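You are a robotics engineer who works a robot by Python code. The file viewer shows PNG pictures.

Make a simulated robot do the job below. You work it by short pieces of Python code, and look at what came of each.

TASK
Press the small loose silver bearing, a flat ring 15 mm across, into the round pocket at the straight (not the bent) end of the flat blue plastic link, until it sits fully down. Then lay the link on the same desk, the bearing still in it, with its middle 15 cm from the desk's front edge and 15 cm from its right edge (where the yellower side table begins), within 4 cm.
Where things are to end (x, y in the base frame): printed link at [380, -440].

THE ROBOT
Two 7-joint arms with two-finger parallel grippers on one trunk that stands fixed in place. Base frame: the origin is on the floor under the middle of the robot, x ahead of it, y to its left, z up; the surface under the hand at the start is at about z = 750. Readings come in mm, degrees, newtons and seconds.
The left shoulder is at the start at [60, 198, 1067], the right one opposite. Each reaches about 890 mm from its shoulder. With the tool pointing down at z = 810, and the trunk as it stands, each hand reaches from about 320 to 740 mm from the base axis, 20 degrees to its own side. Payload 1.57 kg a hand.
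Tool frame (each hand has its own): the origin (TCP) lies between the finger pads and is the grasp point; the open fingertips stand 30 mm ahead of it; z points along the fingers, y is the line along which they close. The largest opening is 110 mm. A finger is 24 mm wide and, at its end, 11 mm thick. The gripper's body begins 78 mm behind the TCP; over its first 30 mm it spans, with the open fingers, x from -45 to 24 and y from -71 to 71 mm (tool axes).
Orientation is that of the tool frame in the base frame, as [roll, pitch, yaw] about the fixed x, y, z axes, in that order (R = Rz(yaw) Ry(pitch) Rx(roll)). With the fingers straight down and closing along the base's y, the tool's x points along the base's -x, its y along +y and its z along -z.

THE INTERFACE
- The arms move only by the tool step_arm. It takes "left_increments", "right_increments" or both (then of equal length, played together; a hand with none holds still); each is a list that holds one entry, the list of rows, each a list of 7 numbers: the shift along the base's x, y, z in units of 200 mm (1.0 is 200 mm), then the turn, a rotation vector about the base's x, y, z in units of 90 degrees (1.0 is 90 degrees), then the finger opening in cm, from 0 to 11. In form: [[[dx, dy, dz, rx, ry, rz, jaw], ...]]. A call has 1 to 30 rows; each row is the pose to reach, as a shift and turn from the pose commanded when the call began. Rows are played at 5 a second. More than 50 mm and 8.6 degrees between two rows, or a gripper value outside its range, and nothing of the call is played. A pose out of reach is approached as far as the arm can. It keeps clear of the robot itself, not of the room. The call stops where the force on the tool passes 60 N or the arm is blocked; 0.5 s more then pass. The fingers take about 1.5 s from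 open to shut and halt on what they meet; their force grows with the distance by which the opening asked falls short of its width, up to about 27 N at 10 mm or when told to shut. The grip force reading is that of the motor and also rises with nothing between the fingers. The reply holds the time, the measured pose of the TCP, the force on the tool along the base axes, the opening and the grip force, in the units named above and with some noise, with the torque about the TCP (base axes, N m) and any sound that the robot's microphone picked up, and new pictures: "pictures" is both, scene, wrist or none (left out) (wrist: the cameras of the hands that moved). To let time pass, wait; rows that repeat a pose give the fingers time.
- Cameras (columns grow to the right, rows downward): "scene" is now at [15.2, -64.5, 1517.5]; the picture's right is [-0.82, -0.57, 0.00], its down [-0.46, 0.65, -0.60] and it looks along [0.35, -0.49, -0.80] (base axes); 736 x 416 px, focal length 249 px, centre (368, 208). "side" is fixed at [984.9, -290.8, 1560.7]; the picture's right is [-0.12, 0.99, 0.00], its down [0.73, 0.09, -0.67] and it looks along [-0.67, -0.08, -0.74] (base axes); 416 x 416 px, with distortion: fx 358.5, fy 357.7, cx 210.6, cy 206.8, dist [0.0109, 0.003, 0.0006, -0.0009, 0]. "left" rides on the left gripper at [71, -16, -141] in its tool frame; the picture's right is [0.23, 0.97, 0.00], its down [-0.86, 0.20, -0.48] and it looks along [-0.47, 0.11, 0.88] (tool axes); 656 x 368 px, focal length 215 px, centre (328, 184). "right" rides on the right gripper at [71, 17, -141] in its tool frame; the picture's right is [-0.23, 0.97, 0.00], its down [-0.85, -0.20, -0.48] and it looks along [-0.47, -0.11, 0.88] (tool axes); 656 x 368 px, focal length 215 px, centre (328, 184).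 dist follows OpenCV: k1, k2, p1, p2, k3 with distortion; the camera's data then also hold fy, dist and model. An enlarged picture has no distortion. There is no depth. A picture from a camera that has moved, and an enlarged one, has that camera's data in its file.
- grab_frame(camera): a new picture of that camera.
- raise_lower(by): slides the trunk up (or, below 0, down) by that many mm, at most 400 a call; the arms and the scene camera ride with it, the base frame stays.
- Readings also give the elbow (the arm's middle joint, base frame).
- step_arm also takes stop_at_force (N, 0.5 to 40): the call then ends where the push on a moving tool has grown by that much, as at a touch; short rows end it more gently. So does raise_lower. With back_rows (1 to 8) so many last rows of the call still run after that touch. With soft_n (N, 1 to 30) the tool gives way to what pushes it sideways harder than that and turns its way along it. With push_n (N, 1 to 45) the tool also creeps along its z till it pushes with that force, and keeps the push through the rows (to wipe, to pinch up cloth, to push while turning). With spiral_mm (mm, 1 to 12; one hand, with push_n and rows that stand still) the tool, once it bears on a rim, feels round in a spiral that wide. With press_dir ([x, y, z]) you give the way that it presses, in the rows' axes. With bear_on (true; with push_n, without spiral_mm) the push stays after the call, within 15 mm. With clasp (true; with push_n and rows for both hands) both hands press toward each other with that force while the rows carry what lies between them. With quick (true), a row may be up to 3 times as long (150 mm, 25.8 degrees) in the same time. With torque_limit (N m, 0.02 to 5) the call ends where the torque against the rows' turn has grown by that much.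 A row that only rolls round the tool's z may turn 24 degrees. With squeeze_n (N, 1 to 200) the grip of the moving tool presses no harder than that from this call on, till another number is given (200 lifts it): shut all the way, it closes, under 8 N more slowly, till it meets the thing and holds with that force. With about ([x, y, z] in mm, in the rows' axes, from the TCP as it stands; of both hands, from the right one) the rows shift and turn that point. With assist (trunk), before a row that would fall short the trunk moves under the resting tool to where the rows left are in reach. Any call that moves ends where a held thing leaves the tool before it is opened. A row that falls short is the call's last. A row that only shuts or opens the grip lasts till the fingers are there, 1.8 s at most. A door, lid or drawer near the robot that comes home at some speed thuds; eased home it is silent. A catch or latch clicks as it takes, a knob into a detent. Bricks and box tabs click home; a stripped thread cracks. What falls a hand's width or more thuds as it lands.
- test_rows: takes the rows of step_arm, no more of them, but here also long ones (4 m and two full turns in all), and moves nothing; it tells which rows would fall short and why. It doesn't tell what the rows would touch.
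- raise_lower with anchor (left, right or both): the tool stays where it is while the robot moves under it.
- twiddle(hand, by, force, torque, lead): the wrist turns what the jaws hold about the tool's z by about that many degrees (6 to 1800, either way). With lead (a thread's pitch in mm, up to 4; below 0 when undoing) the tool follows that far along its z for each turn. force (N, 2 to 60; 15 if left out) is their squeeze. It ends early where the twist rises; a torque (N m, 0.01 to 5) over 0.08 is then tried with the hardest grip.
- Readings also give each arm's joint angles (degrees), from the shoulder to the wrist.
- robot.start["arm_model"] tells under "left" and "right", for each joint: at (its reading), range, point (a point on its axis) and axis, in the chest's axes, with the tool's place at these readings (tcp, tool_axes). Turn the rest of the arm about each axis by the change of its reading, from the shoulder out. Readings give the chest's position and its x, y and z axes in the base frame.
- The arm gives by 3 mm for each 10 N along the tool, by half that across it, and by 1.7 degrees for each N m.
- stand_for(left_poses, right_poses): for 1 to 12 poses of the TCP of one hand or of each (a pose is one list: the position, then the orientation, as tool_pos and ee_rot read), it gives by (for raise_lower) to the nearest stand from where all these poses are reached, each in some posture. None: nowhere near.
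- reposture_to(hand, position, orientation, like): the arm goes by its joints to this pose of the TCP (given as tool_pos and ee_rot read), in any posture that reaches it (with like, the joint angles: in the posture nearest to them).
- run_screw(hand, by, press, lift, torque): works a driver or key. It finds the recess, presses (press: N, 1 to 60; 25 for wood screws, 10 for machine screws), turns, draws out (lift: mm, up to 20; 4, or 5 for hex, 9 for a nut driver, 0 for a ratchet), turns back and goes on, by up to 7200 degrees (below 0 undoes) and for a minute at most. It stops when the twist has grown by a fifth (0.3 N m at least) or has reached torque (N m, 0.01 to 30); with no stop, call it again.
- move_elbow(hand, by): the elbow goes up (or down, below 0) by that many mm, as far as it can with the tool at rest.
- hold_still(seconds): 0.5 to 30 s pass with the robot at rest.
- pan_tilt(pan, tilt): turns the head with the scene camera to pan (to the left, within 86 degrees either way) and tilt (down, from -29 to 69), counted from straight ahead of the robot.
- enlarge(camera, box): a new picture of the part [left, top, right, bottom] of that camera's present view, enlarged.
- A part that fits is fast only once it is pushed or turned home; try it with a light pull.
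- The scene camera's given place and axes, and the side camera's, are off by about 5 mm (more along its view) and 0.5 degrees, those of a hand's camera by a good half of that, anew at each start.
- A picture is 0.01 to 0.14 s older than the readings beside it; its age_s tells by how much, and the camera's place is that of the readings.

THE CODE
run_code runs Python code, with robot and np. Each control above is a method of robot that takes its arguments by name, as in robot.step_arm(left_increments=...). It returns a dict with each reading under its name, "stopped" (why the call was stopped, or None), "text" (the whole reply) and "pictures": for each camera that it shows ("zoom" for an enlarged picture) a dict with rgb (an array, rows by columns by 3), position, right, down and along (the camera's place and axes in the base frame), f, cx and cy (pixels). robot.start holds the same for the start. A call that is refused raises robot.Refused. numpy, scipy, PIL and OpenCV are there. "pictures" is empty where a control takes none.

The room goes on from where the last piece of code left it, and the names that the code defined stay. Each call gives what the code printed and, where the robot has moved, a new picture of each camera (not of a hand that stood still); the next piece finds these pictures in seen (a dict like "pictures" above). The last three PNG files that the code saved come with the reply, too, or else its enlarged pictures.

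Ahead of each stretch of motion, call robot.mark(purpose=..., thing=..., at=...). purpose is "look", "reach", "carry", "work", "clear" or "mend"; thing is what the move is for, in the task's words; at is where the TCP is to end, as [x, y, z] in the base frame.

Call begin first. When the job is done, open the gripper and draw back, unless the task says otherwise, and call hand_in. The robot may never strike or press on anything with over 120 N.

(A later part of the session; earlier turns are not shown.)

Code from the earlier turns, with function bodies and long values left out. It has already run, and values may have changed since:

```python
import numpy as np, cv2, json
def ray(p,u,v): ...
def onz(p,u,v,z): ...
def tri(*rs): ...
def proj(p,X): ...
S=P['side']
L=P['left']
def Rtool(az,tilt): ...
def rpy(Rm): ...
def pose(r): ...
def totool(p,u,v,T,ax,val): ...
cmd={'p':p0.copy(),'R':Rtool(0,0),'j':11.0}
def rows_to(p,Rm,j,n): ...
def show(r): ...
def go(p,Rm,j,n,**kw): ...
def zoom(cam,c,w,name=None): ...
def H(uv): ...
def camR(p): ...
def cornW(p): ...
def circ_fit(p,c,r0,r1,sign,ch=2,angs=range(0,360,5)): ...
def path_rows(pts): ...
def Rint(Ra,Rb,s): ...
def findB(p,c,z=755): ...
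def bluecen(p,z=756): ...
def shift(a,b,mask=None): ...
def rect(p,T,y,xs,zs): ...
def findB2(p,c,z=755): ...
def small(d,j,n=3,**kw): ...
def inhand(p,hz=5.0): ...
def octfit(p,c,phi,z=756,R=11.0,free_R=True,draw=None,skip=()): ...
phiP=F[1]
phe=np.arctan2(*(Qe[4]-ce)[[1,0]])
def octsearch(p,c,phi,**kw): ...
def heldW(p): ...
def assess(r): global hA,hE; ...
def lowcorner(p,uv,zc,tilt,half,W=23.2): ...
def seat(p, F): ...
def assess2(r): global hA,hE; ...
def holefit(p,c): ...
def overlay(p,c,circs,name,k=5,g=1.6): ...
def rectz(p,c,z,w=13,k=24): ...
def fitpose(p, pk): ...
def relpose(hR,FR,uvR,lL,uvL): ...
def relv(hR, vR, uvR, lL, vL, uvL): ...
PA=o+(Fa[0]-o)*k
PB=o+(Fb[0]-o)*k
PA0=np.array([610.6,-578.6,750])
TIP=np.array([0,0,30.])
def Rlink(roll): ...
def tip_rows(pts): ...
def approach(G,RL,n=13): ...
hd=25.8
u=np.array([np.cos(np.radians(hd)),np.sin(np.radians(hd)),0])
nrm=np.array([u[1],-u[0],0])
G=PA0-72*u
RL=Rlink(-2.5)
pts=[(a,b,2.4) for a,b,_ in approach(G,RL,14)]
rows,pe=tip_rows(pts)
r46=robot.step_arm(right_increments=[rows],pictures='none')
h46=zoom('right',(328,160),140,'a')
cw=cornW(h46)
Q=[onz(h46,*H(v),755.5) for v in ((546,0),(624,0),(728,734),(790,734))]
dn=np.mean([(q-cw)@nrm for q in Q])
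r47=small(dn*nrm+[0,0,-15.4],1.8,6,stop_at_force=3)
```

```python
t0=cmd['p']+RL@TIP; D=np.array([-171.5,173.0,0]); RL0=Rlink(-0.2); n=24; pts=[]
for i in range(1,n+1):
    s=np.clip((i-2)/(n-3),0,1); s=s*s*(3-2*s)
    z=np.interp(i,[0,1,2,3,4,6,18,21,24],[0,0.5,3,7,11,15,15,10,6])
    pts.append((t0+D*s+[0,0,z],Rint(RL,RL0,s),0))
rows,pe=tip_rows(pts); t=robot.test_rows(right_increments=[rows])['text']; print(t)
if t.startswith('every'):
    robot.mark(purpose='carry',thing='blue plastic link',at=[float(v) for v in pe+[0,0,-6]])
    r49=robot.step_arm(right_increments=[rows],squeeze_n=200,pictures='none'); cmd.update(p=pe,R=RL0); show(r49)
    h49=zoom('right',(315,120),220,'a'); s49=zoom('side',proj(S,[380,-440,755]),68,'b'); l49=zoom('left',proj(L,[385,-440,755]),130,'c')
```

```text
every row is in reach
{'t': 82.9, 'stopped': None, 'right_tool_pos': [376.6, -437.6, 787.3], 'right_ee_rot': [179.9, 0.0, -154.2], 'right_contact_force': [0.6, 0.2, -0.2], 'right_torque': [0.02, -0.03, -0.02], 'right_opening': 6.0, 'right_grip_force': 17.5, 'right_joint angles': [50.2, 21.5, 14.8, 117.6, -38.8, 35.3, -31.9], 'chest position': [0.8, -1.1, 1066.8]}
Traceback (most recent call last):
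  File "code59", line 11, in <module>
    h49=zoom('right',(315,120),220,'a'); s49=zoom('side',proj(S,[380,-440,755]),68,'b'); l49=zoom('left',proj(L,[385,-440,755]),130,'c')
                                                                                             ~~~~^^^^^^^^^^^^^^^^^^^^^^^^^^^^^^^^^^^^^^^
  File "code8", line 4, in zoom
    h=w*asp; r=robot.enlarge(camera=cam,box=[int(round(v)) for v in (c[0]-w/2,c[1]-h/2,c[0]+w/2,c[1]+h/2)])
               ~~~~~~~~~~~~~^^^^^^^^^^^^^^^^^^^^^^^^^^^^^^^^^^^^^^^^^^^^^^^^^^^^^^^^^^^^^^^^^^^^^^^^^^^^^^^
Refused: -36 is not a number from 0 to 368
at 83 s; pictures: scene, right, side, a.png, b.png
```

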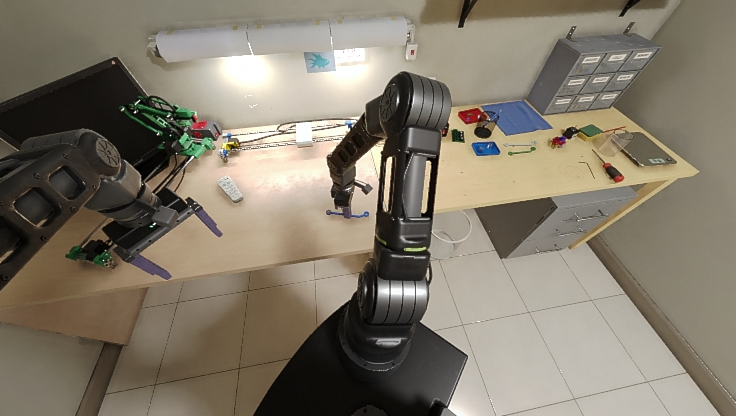

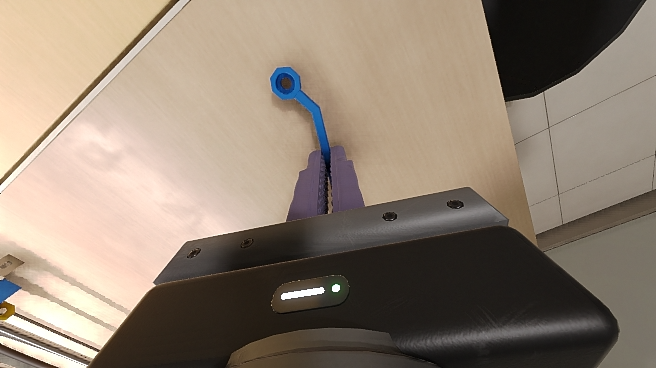

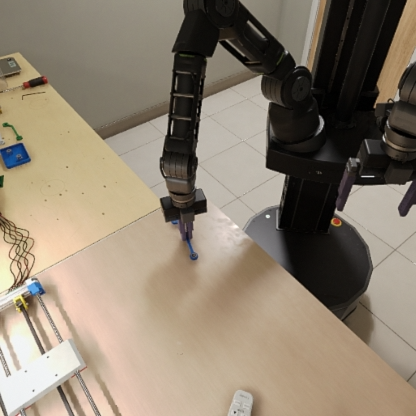

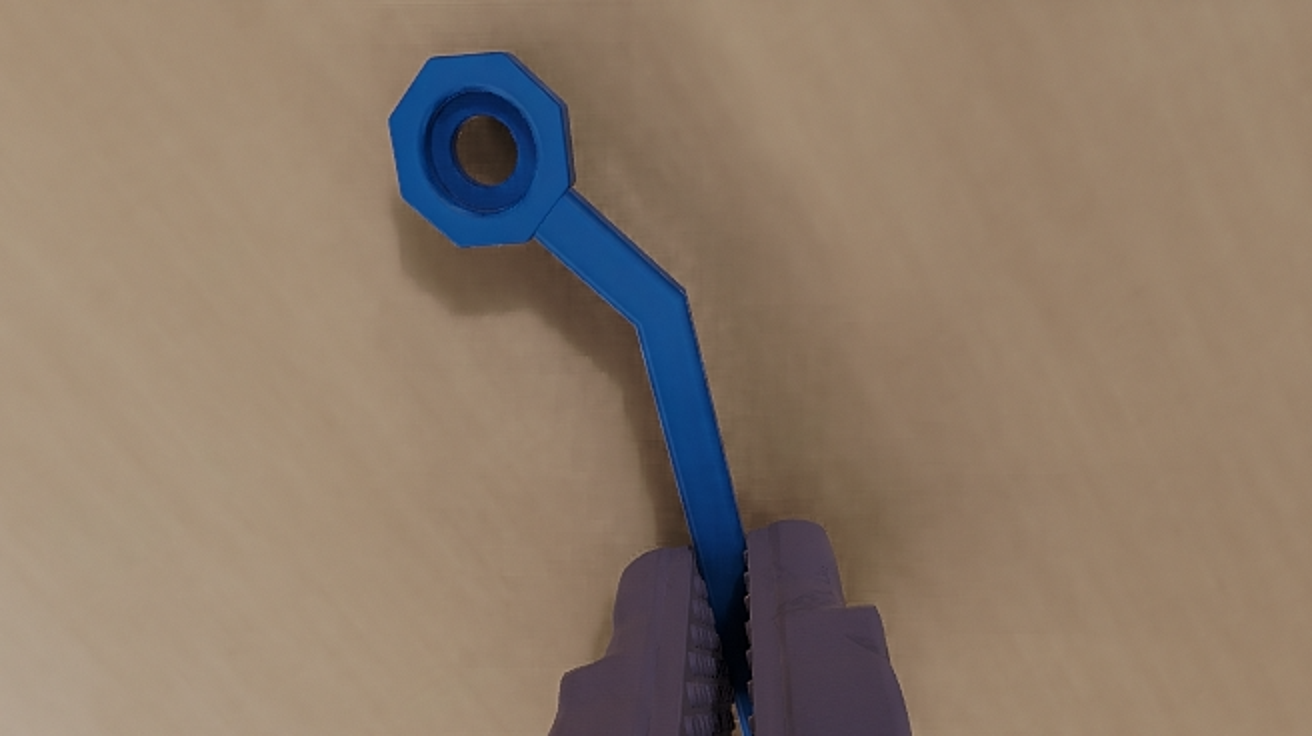

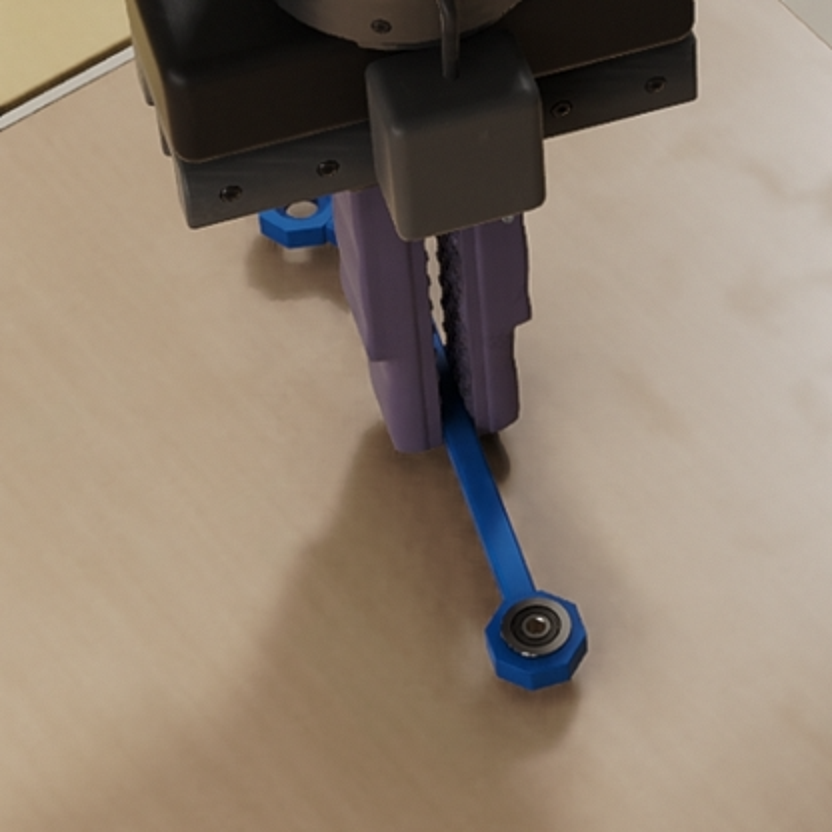

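```python
W=seen['right']; T=pose(r49); mid=T[0]+3.9*u+3.5*nrm; mid[2]=750
def dist(a,b,m): v=(b-a)/np.linalg.norm(b-a); return round(abs(np.cross(v,m-a)[2]),1)
print(mid,'right edge',dist(onz(W,191,0,750),onz(W,0,195,750),mid),'front edge',dist(onz(W,482,0,750),onz(W,536,240,750),mid))
rows=[[0,0,-z/200,0,0,0,0] for z in (2,3.7,4.8,5.6,6.3,7,7.7,8.4,9.1)]
r50=robot.step_arm(right_increments=[rows],stop_at_force=2,pictures='none'); show(r50)
s50=zoom('side',proj(S,[380,-440,755]),68,'b')
```

```text
[ 381.63 -439.05  750.  ] right edge 145.1 front edge 149.1
{'t': 85.1, 'stopped': "stopped in row 8 (right hand): the force on the tool changed by as much as was asked; the commanded pose now lies on the row's line, as far along as the tool got", 'right_tool_pos': [374.8, -438.6, 780.7], 'right_ee_rot': [179.9, 0.0, -154.2], 'right_contact_force': [0.5, -0.3, 0.6], 'right_torque': [-0.05, 0.03, 0.01], 'right_opening': 6.0, 'right_grip_force': 17.0, 'right_joint angles': [49.9, 22.5, 14.3, 117.4, -39.6, 34.6, -31.3], 'chest position': [0.8, -1.0, 1066.8]}
  > stopped in row 8 (right hand): the force on the tool changed by as much as was asked; the commanded pose now lies on the row's line, as far along as the tool got
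at 85 s; pictures: scene, right, side, b.png
```

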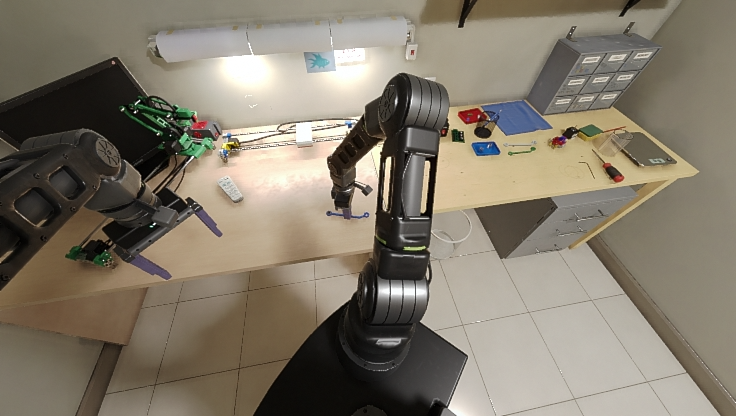

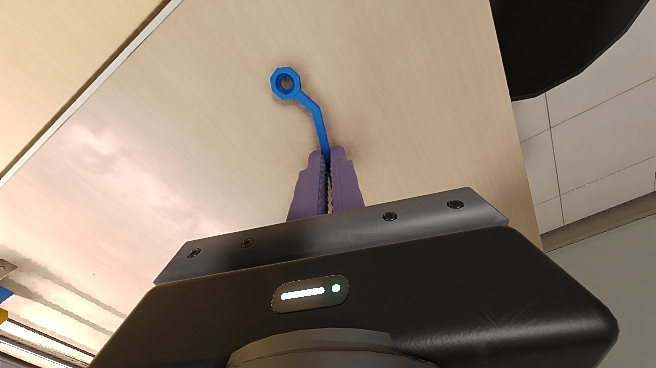

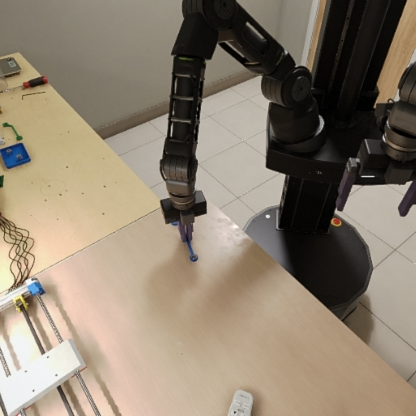

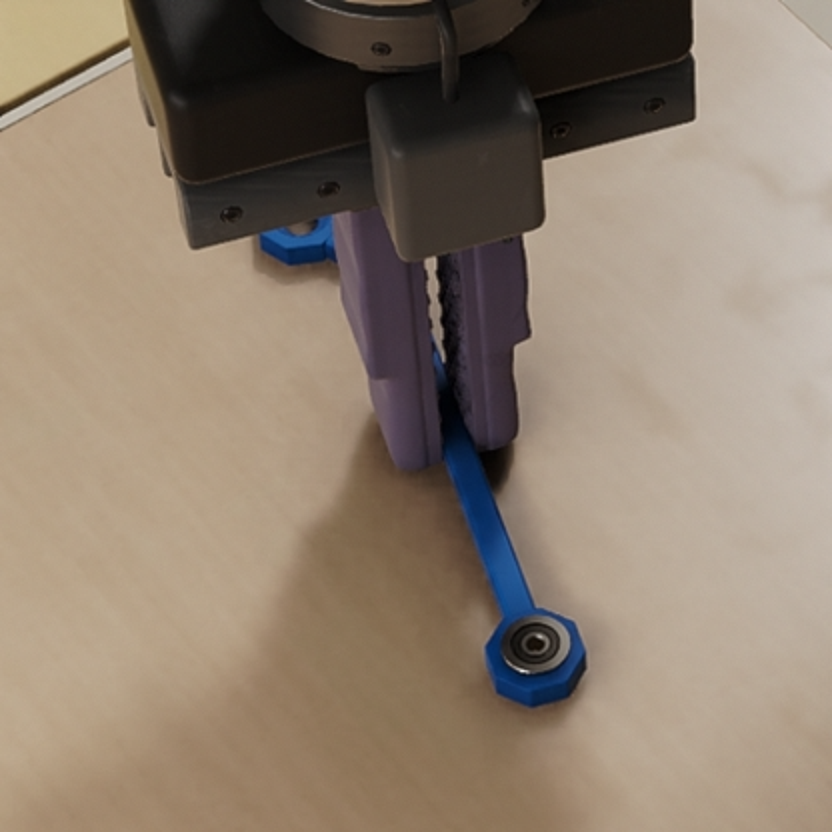

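```python
robot.mark(purpose='clear',thing='blue plastic link',at=[375.0,-438.5,921.0])
rows=[[0,0,z/200,0,0,0,j] for z,j in ((0,2.4),(3,3),(14,4),(35,5),(63,6),(93,7),(118,7),(134,7),(140,7))]
r51=robot.step_arm(right_increments=[rows],pictures='both'); show(r51)
W=r51['pictures']['right']; A0=np.array([375,-438.5,756])+72*u
hF=zoom('right',proj(W,A0),80,'a'); sF=zoom('side',proj(S,[385,-440,752]),60,'b'); lF=zoom('left',np.maximum(proj(L,A0),[30,18]),60,'c')
FA=octsearch(hF,A0,phiP); B0=A0+(PB-PA); hG=zoom('right',proj(W,B0),108); FB=octsearch(hG,B0,phe); print(FA,FB,(FA[0]+FB[0])/2,seat(hF,FA),sep='\n')
```

```text
{'t': 88.2, 'stopped': None, 'right_tool_pos': [374.7, -438.1, 921.1], 'right_ee_rot': [-179.9, 0.0, -154.2], 'right_contact_force': [-0.3, -1.0, -0.3], 'right_torque': [0.04, -0.01, 0.01], 'right_opening': 69.1, 'right_grip_force': 0.1, 'right_joint angles': [50.2, 3.9, 19.6, 115.6, -23.6, 52.4, -43.5], 'chest position': [0.7, -0.9, 1066.8]}
(array([ 437.97, -407.36,  756.  ]), np.float64(-0.7252529918525905), np.float64(11.17749305368847), np.float64(0.045068490728038535), [0, 1, 2, 3, 4, 6, 7])
(array([ 321.05, -482.37,  756.  ]), np.float64(-0.8891602118970188), np.float64(11.03613492973509), np.float64(0.07681011367542134), [0, 1, 3, 4, 5, 6, 7])
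[ 379.51 -444.87  756.  ]
(np.float64(2.05), array([-0.06,  0.16]), (np.float64(11.001), np.float64(0.023), np.int64(60)), array([ 437.91, -407.2 ,  758.05]))
at 88 s; pictures: scene, right, side, a.png, b.png, c.png
```

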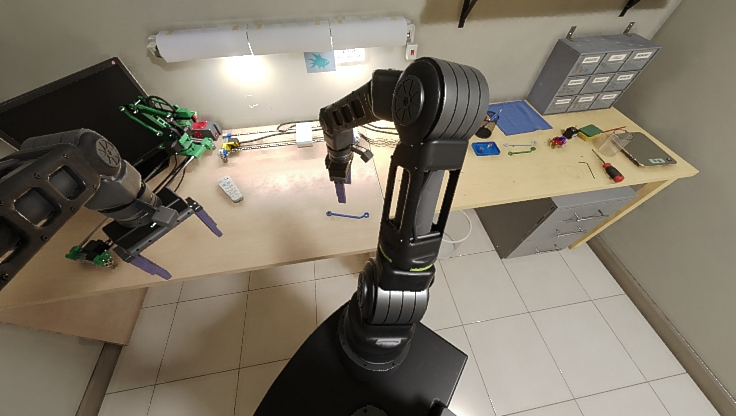

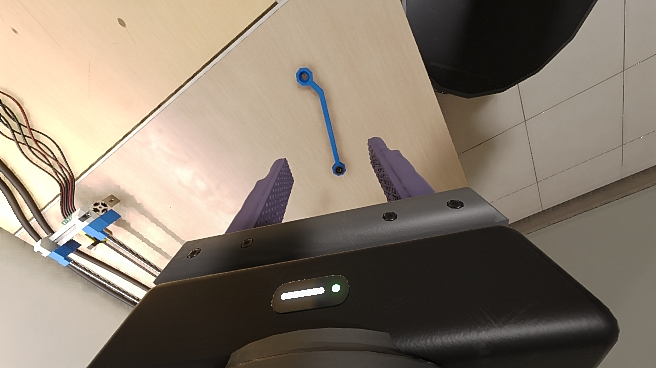

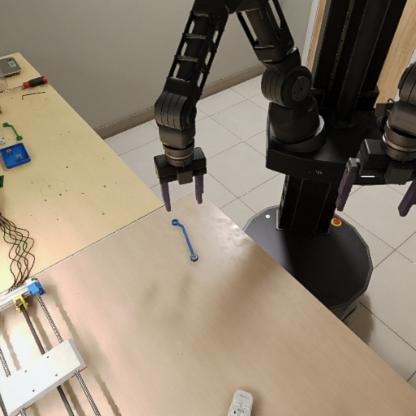

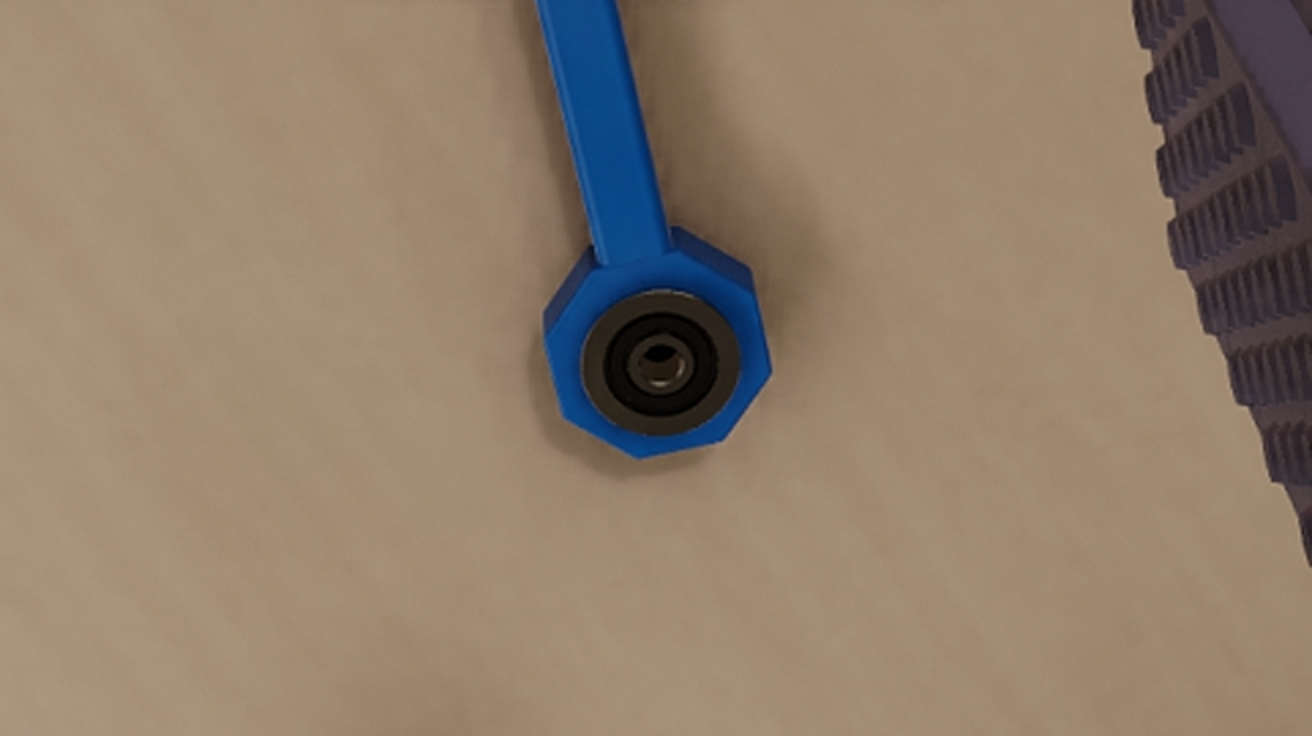

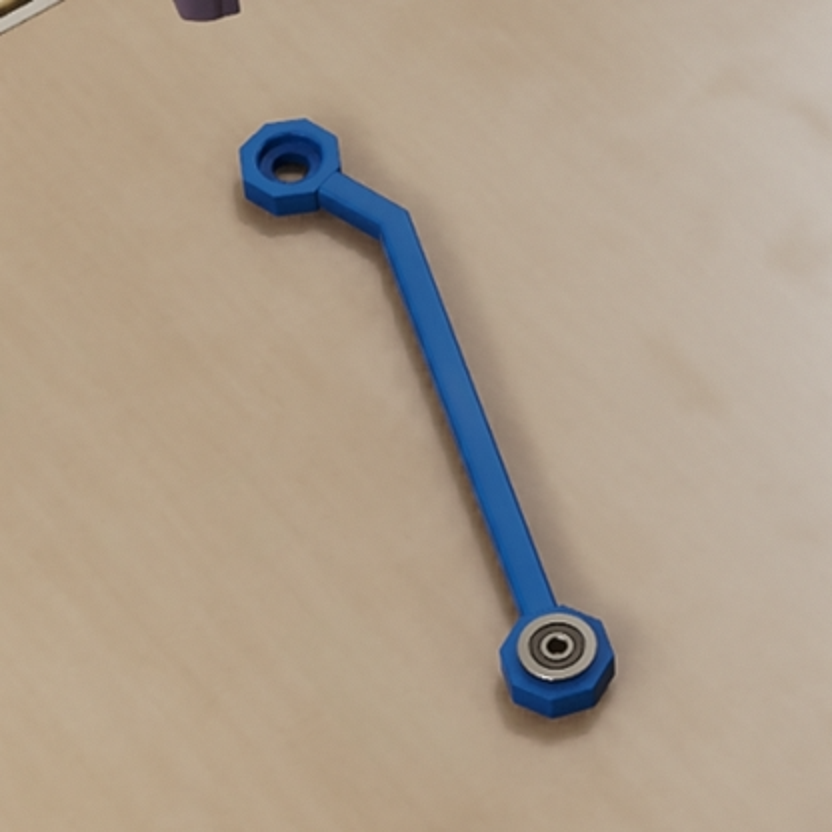

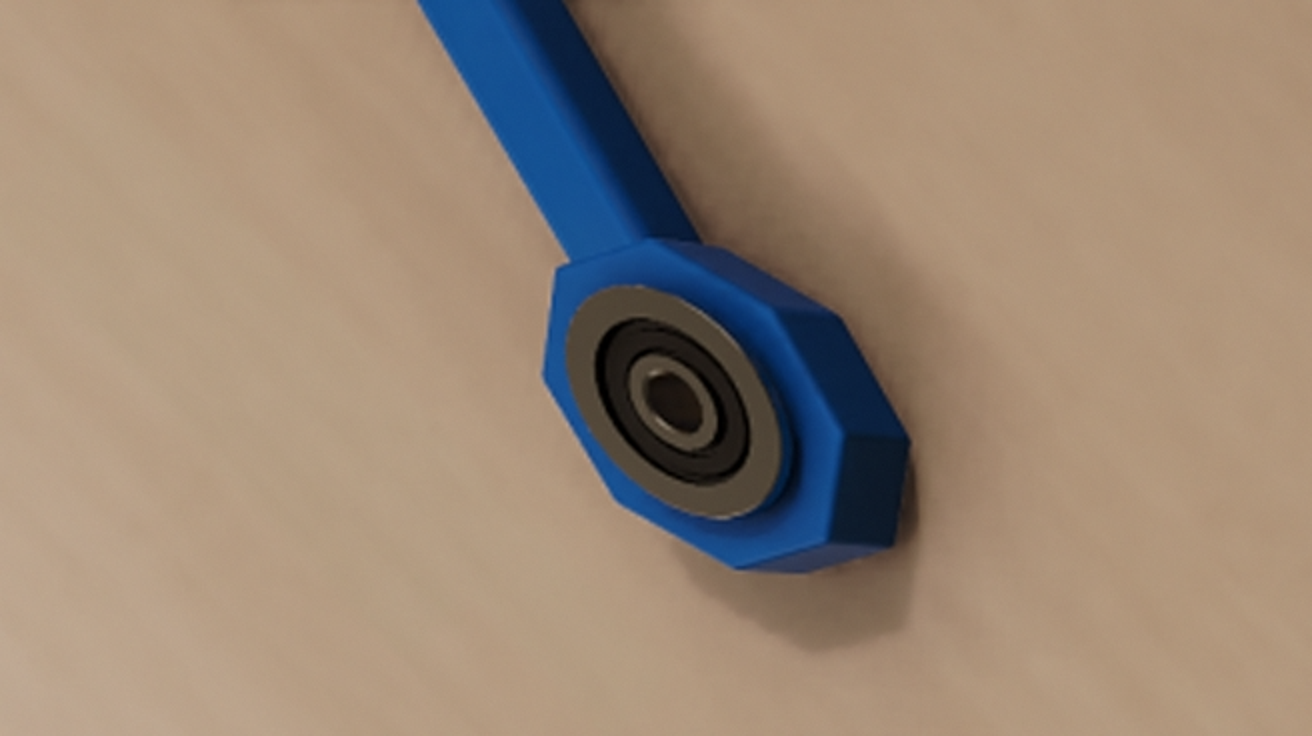

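Request:
hand_in()

```text
Handed in.
```

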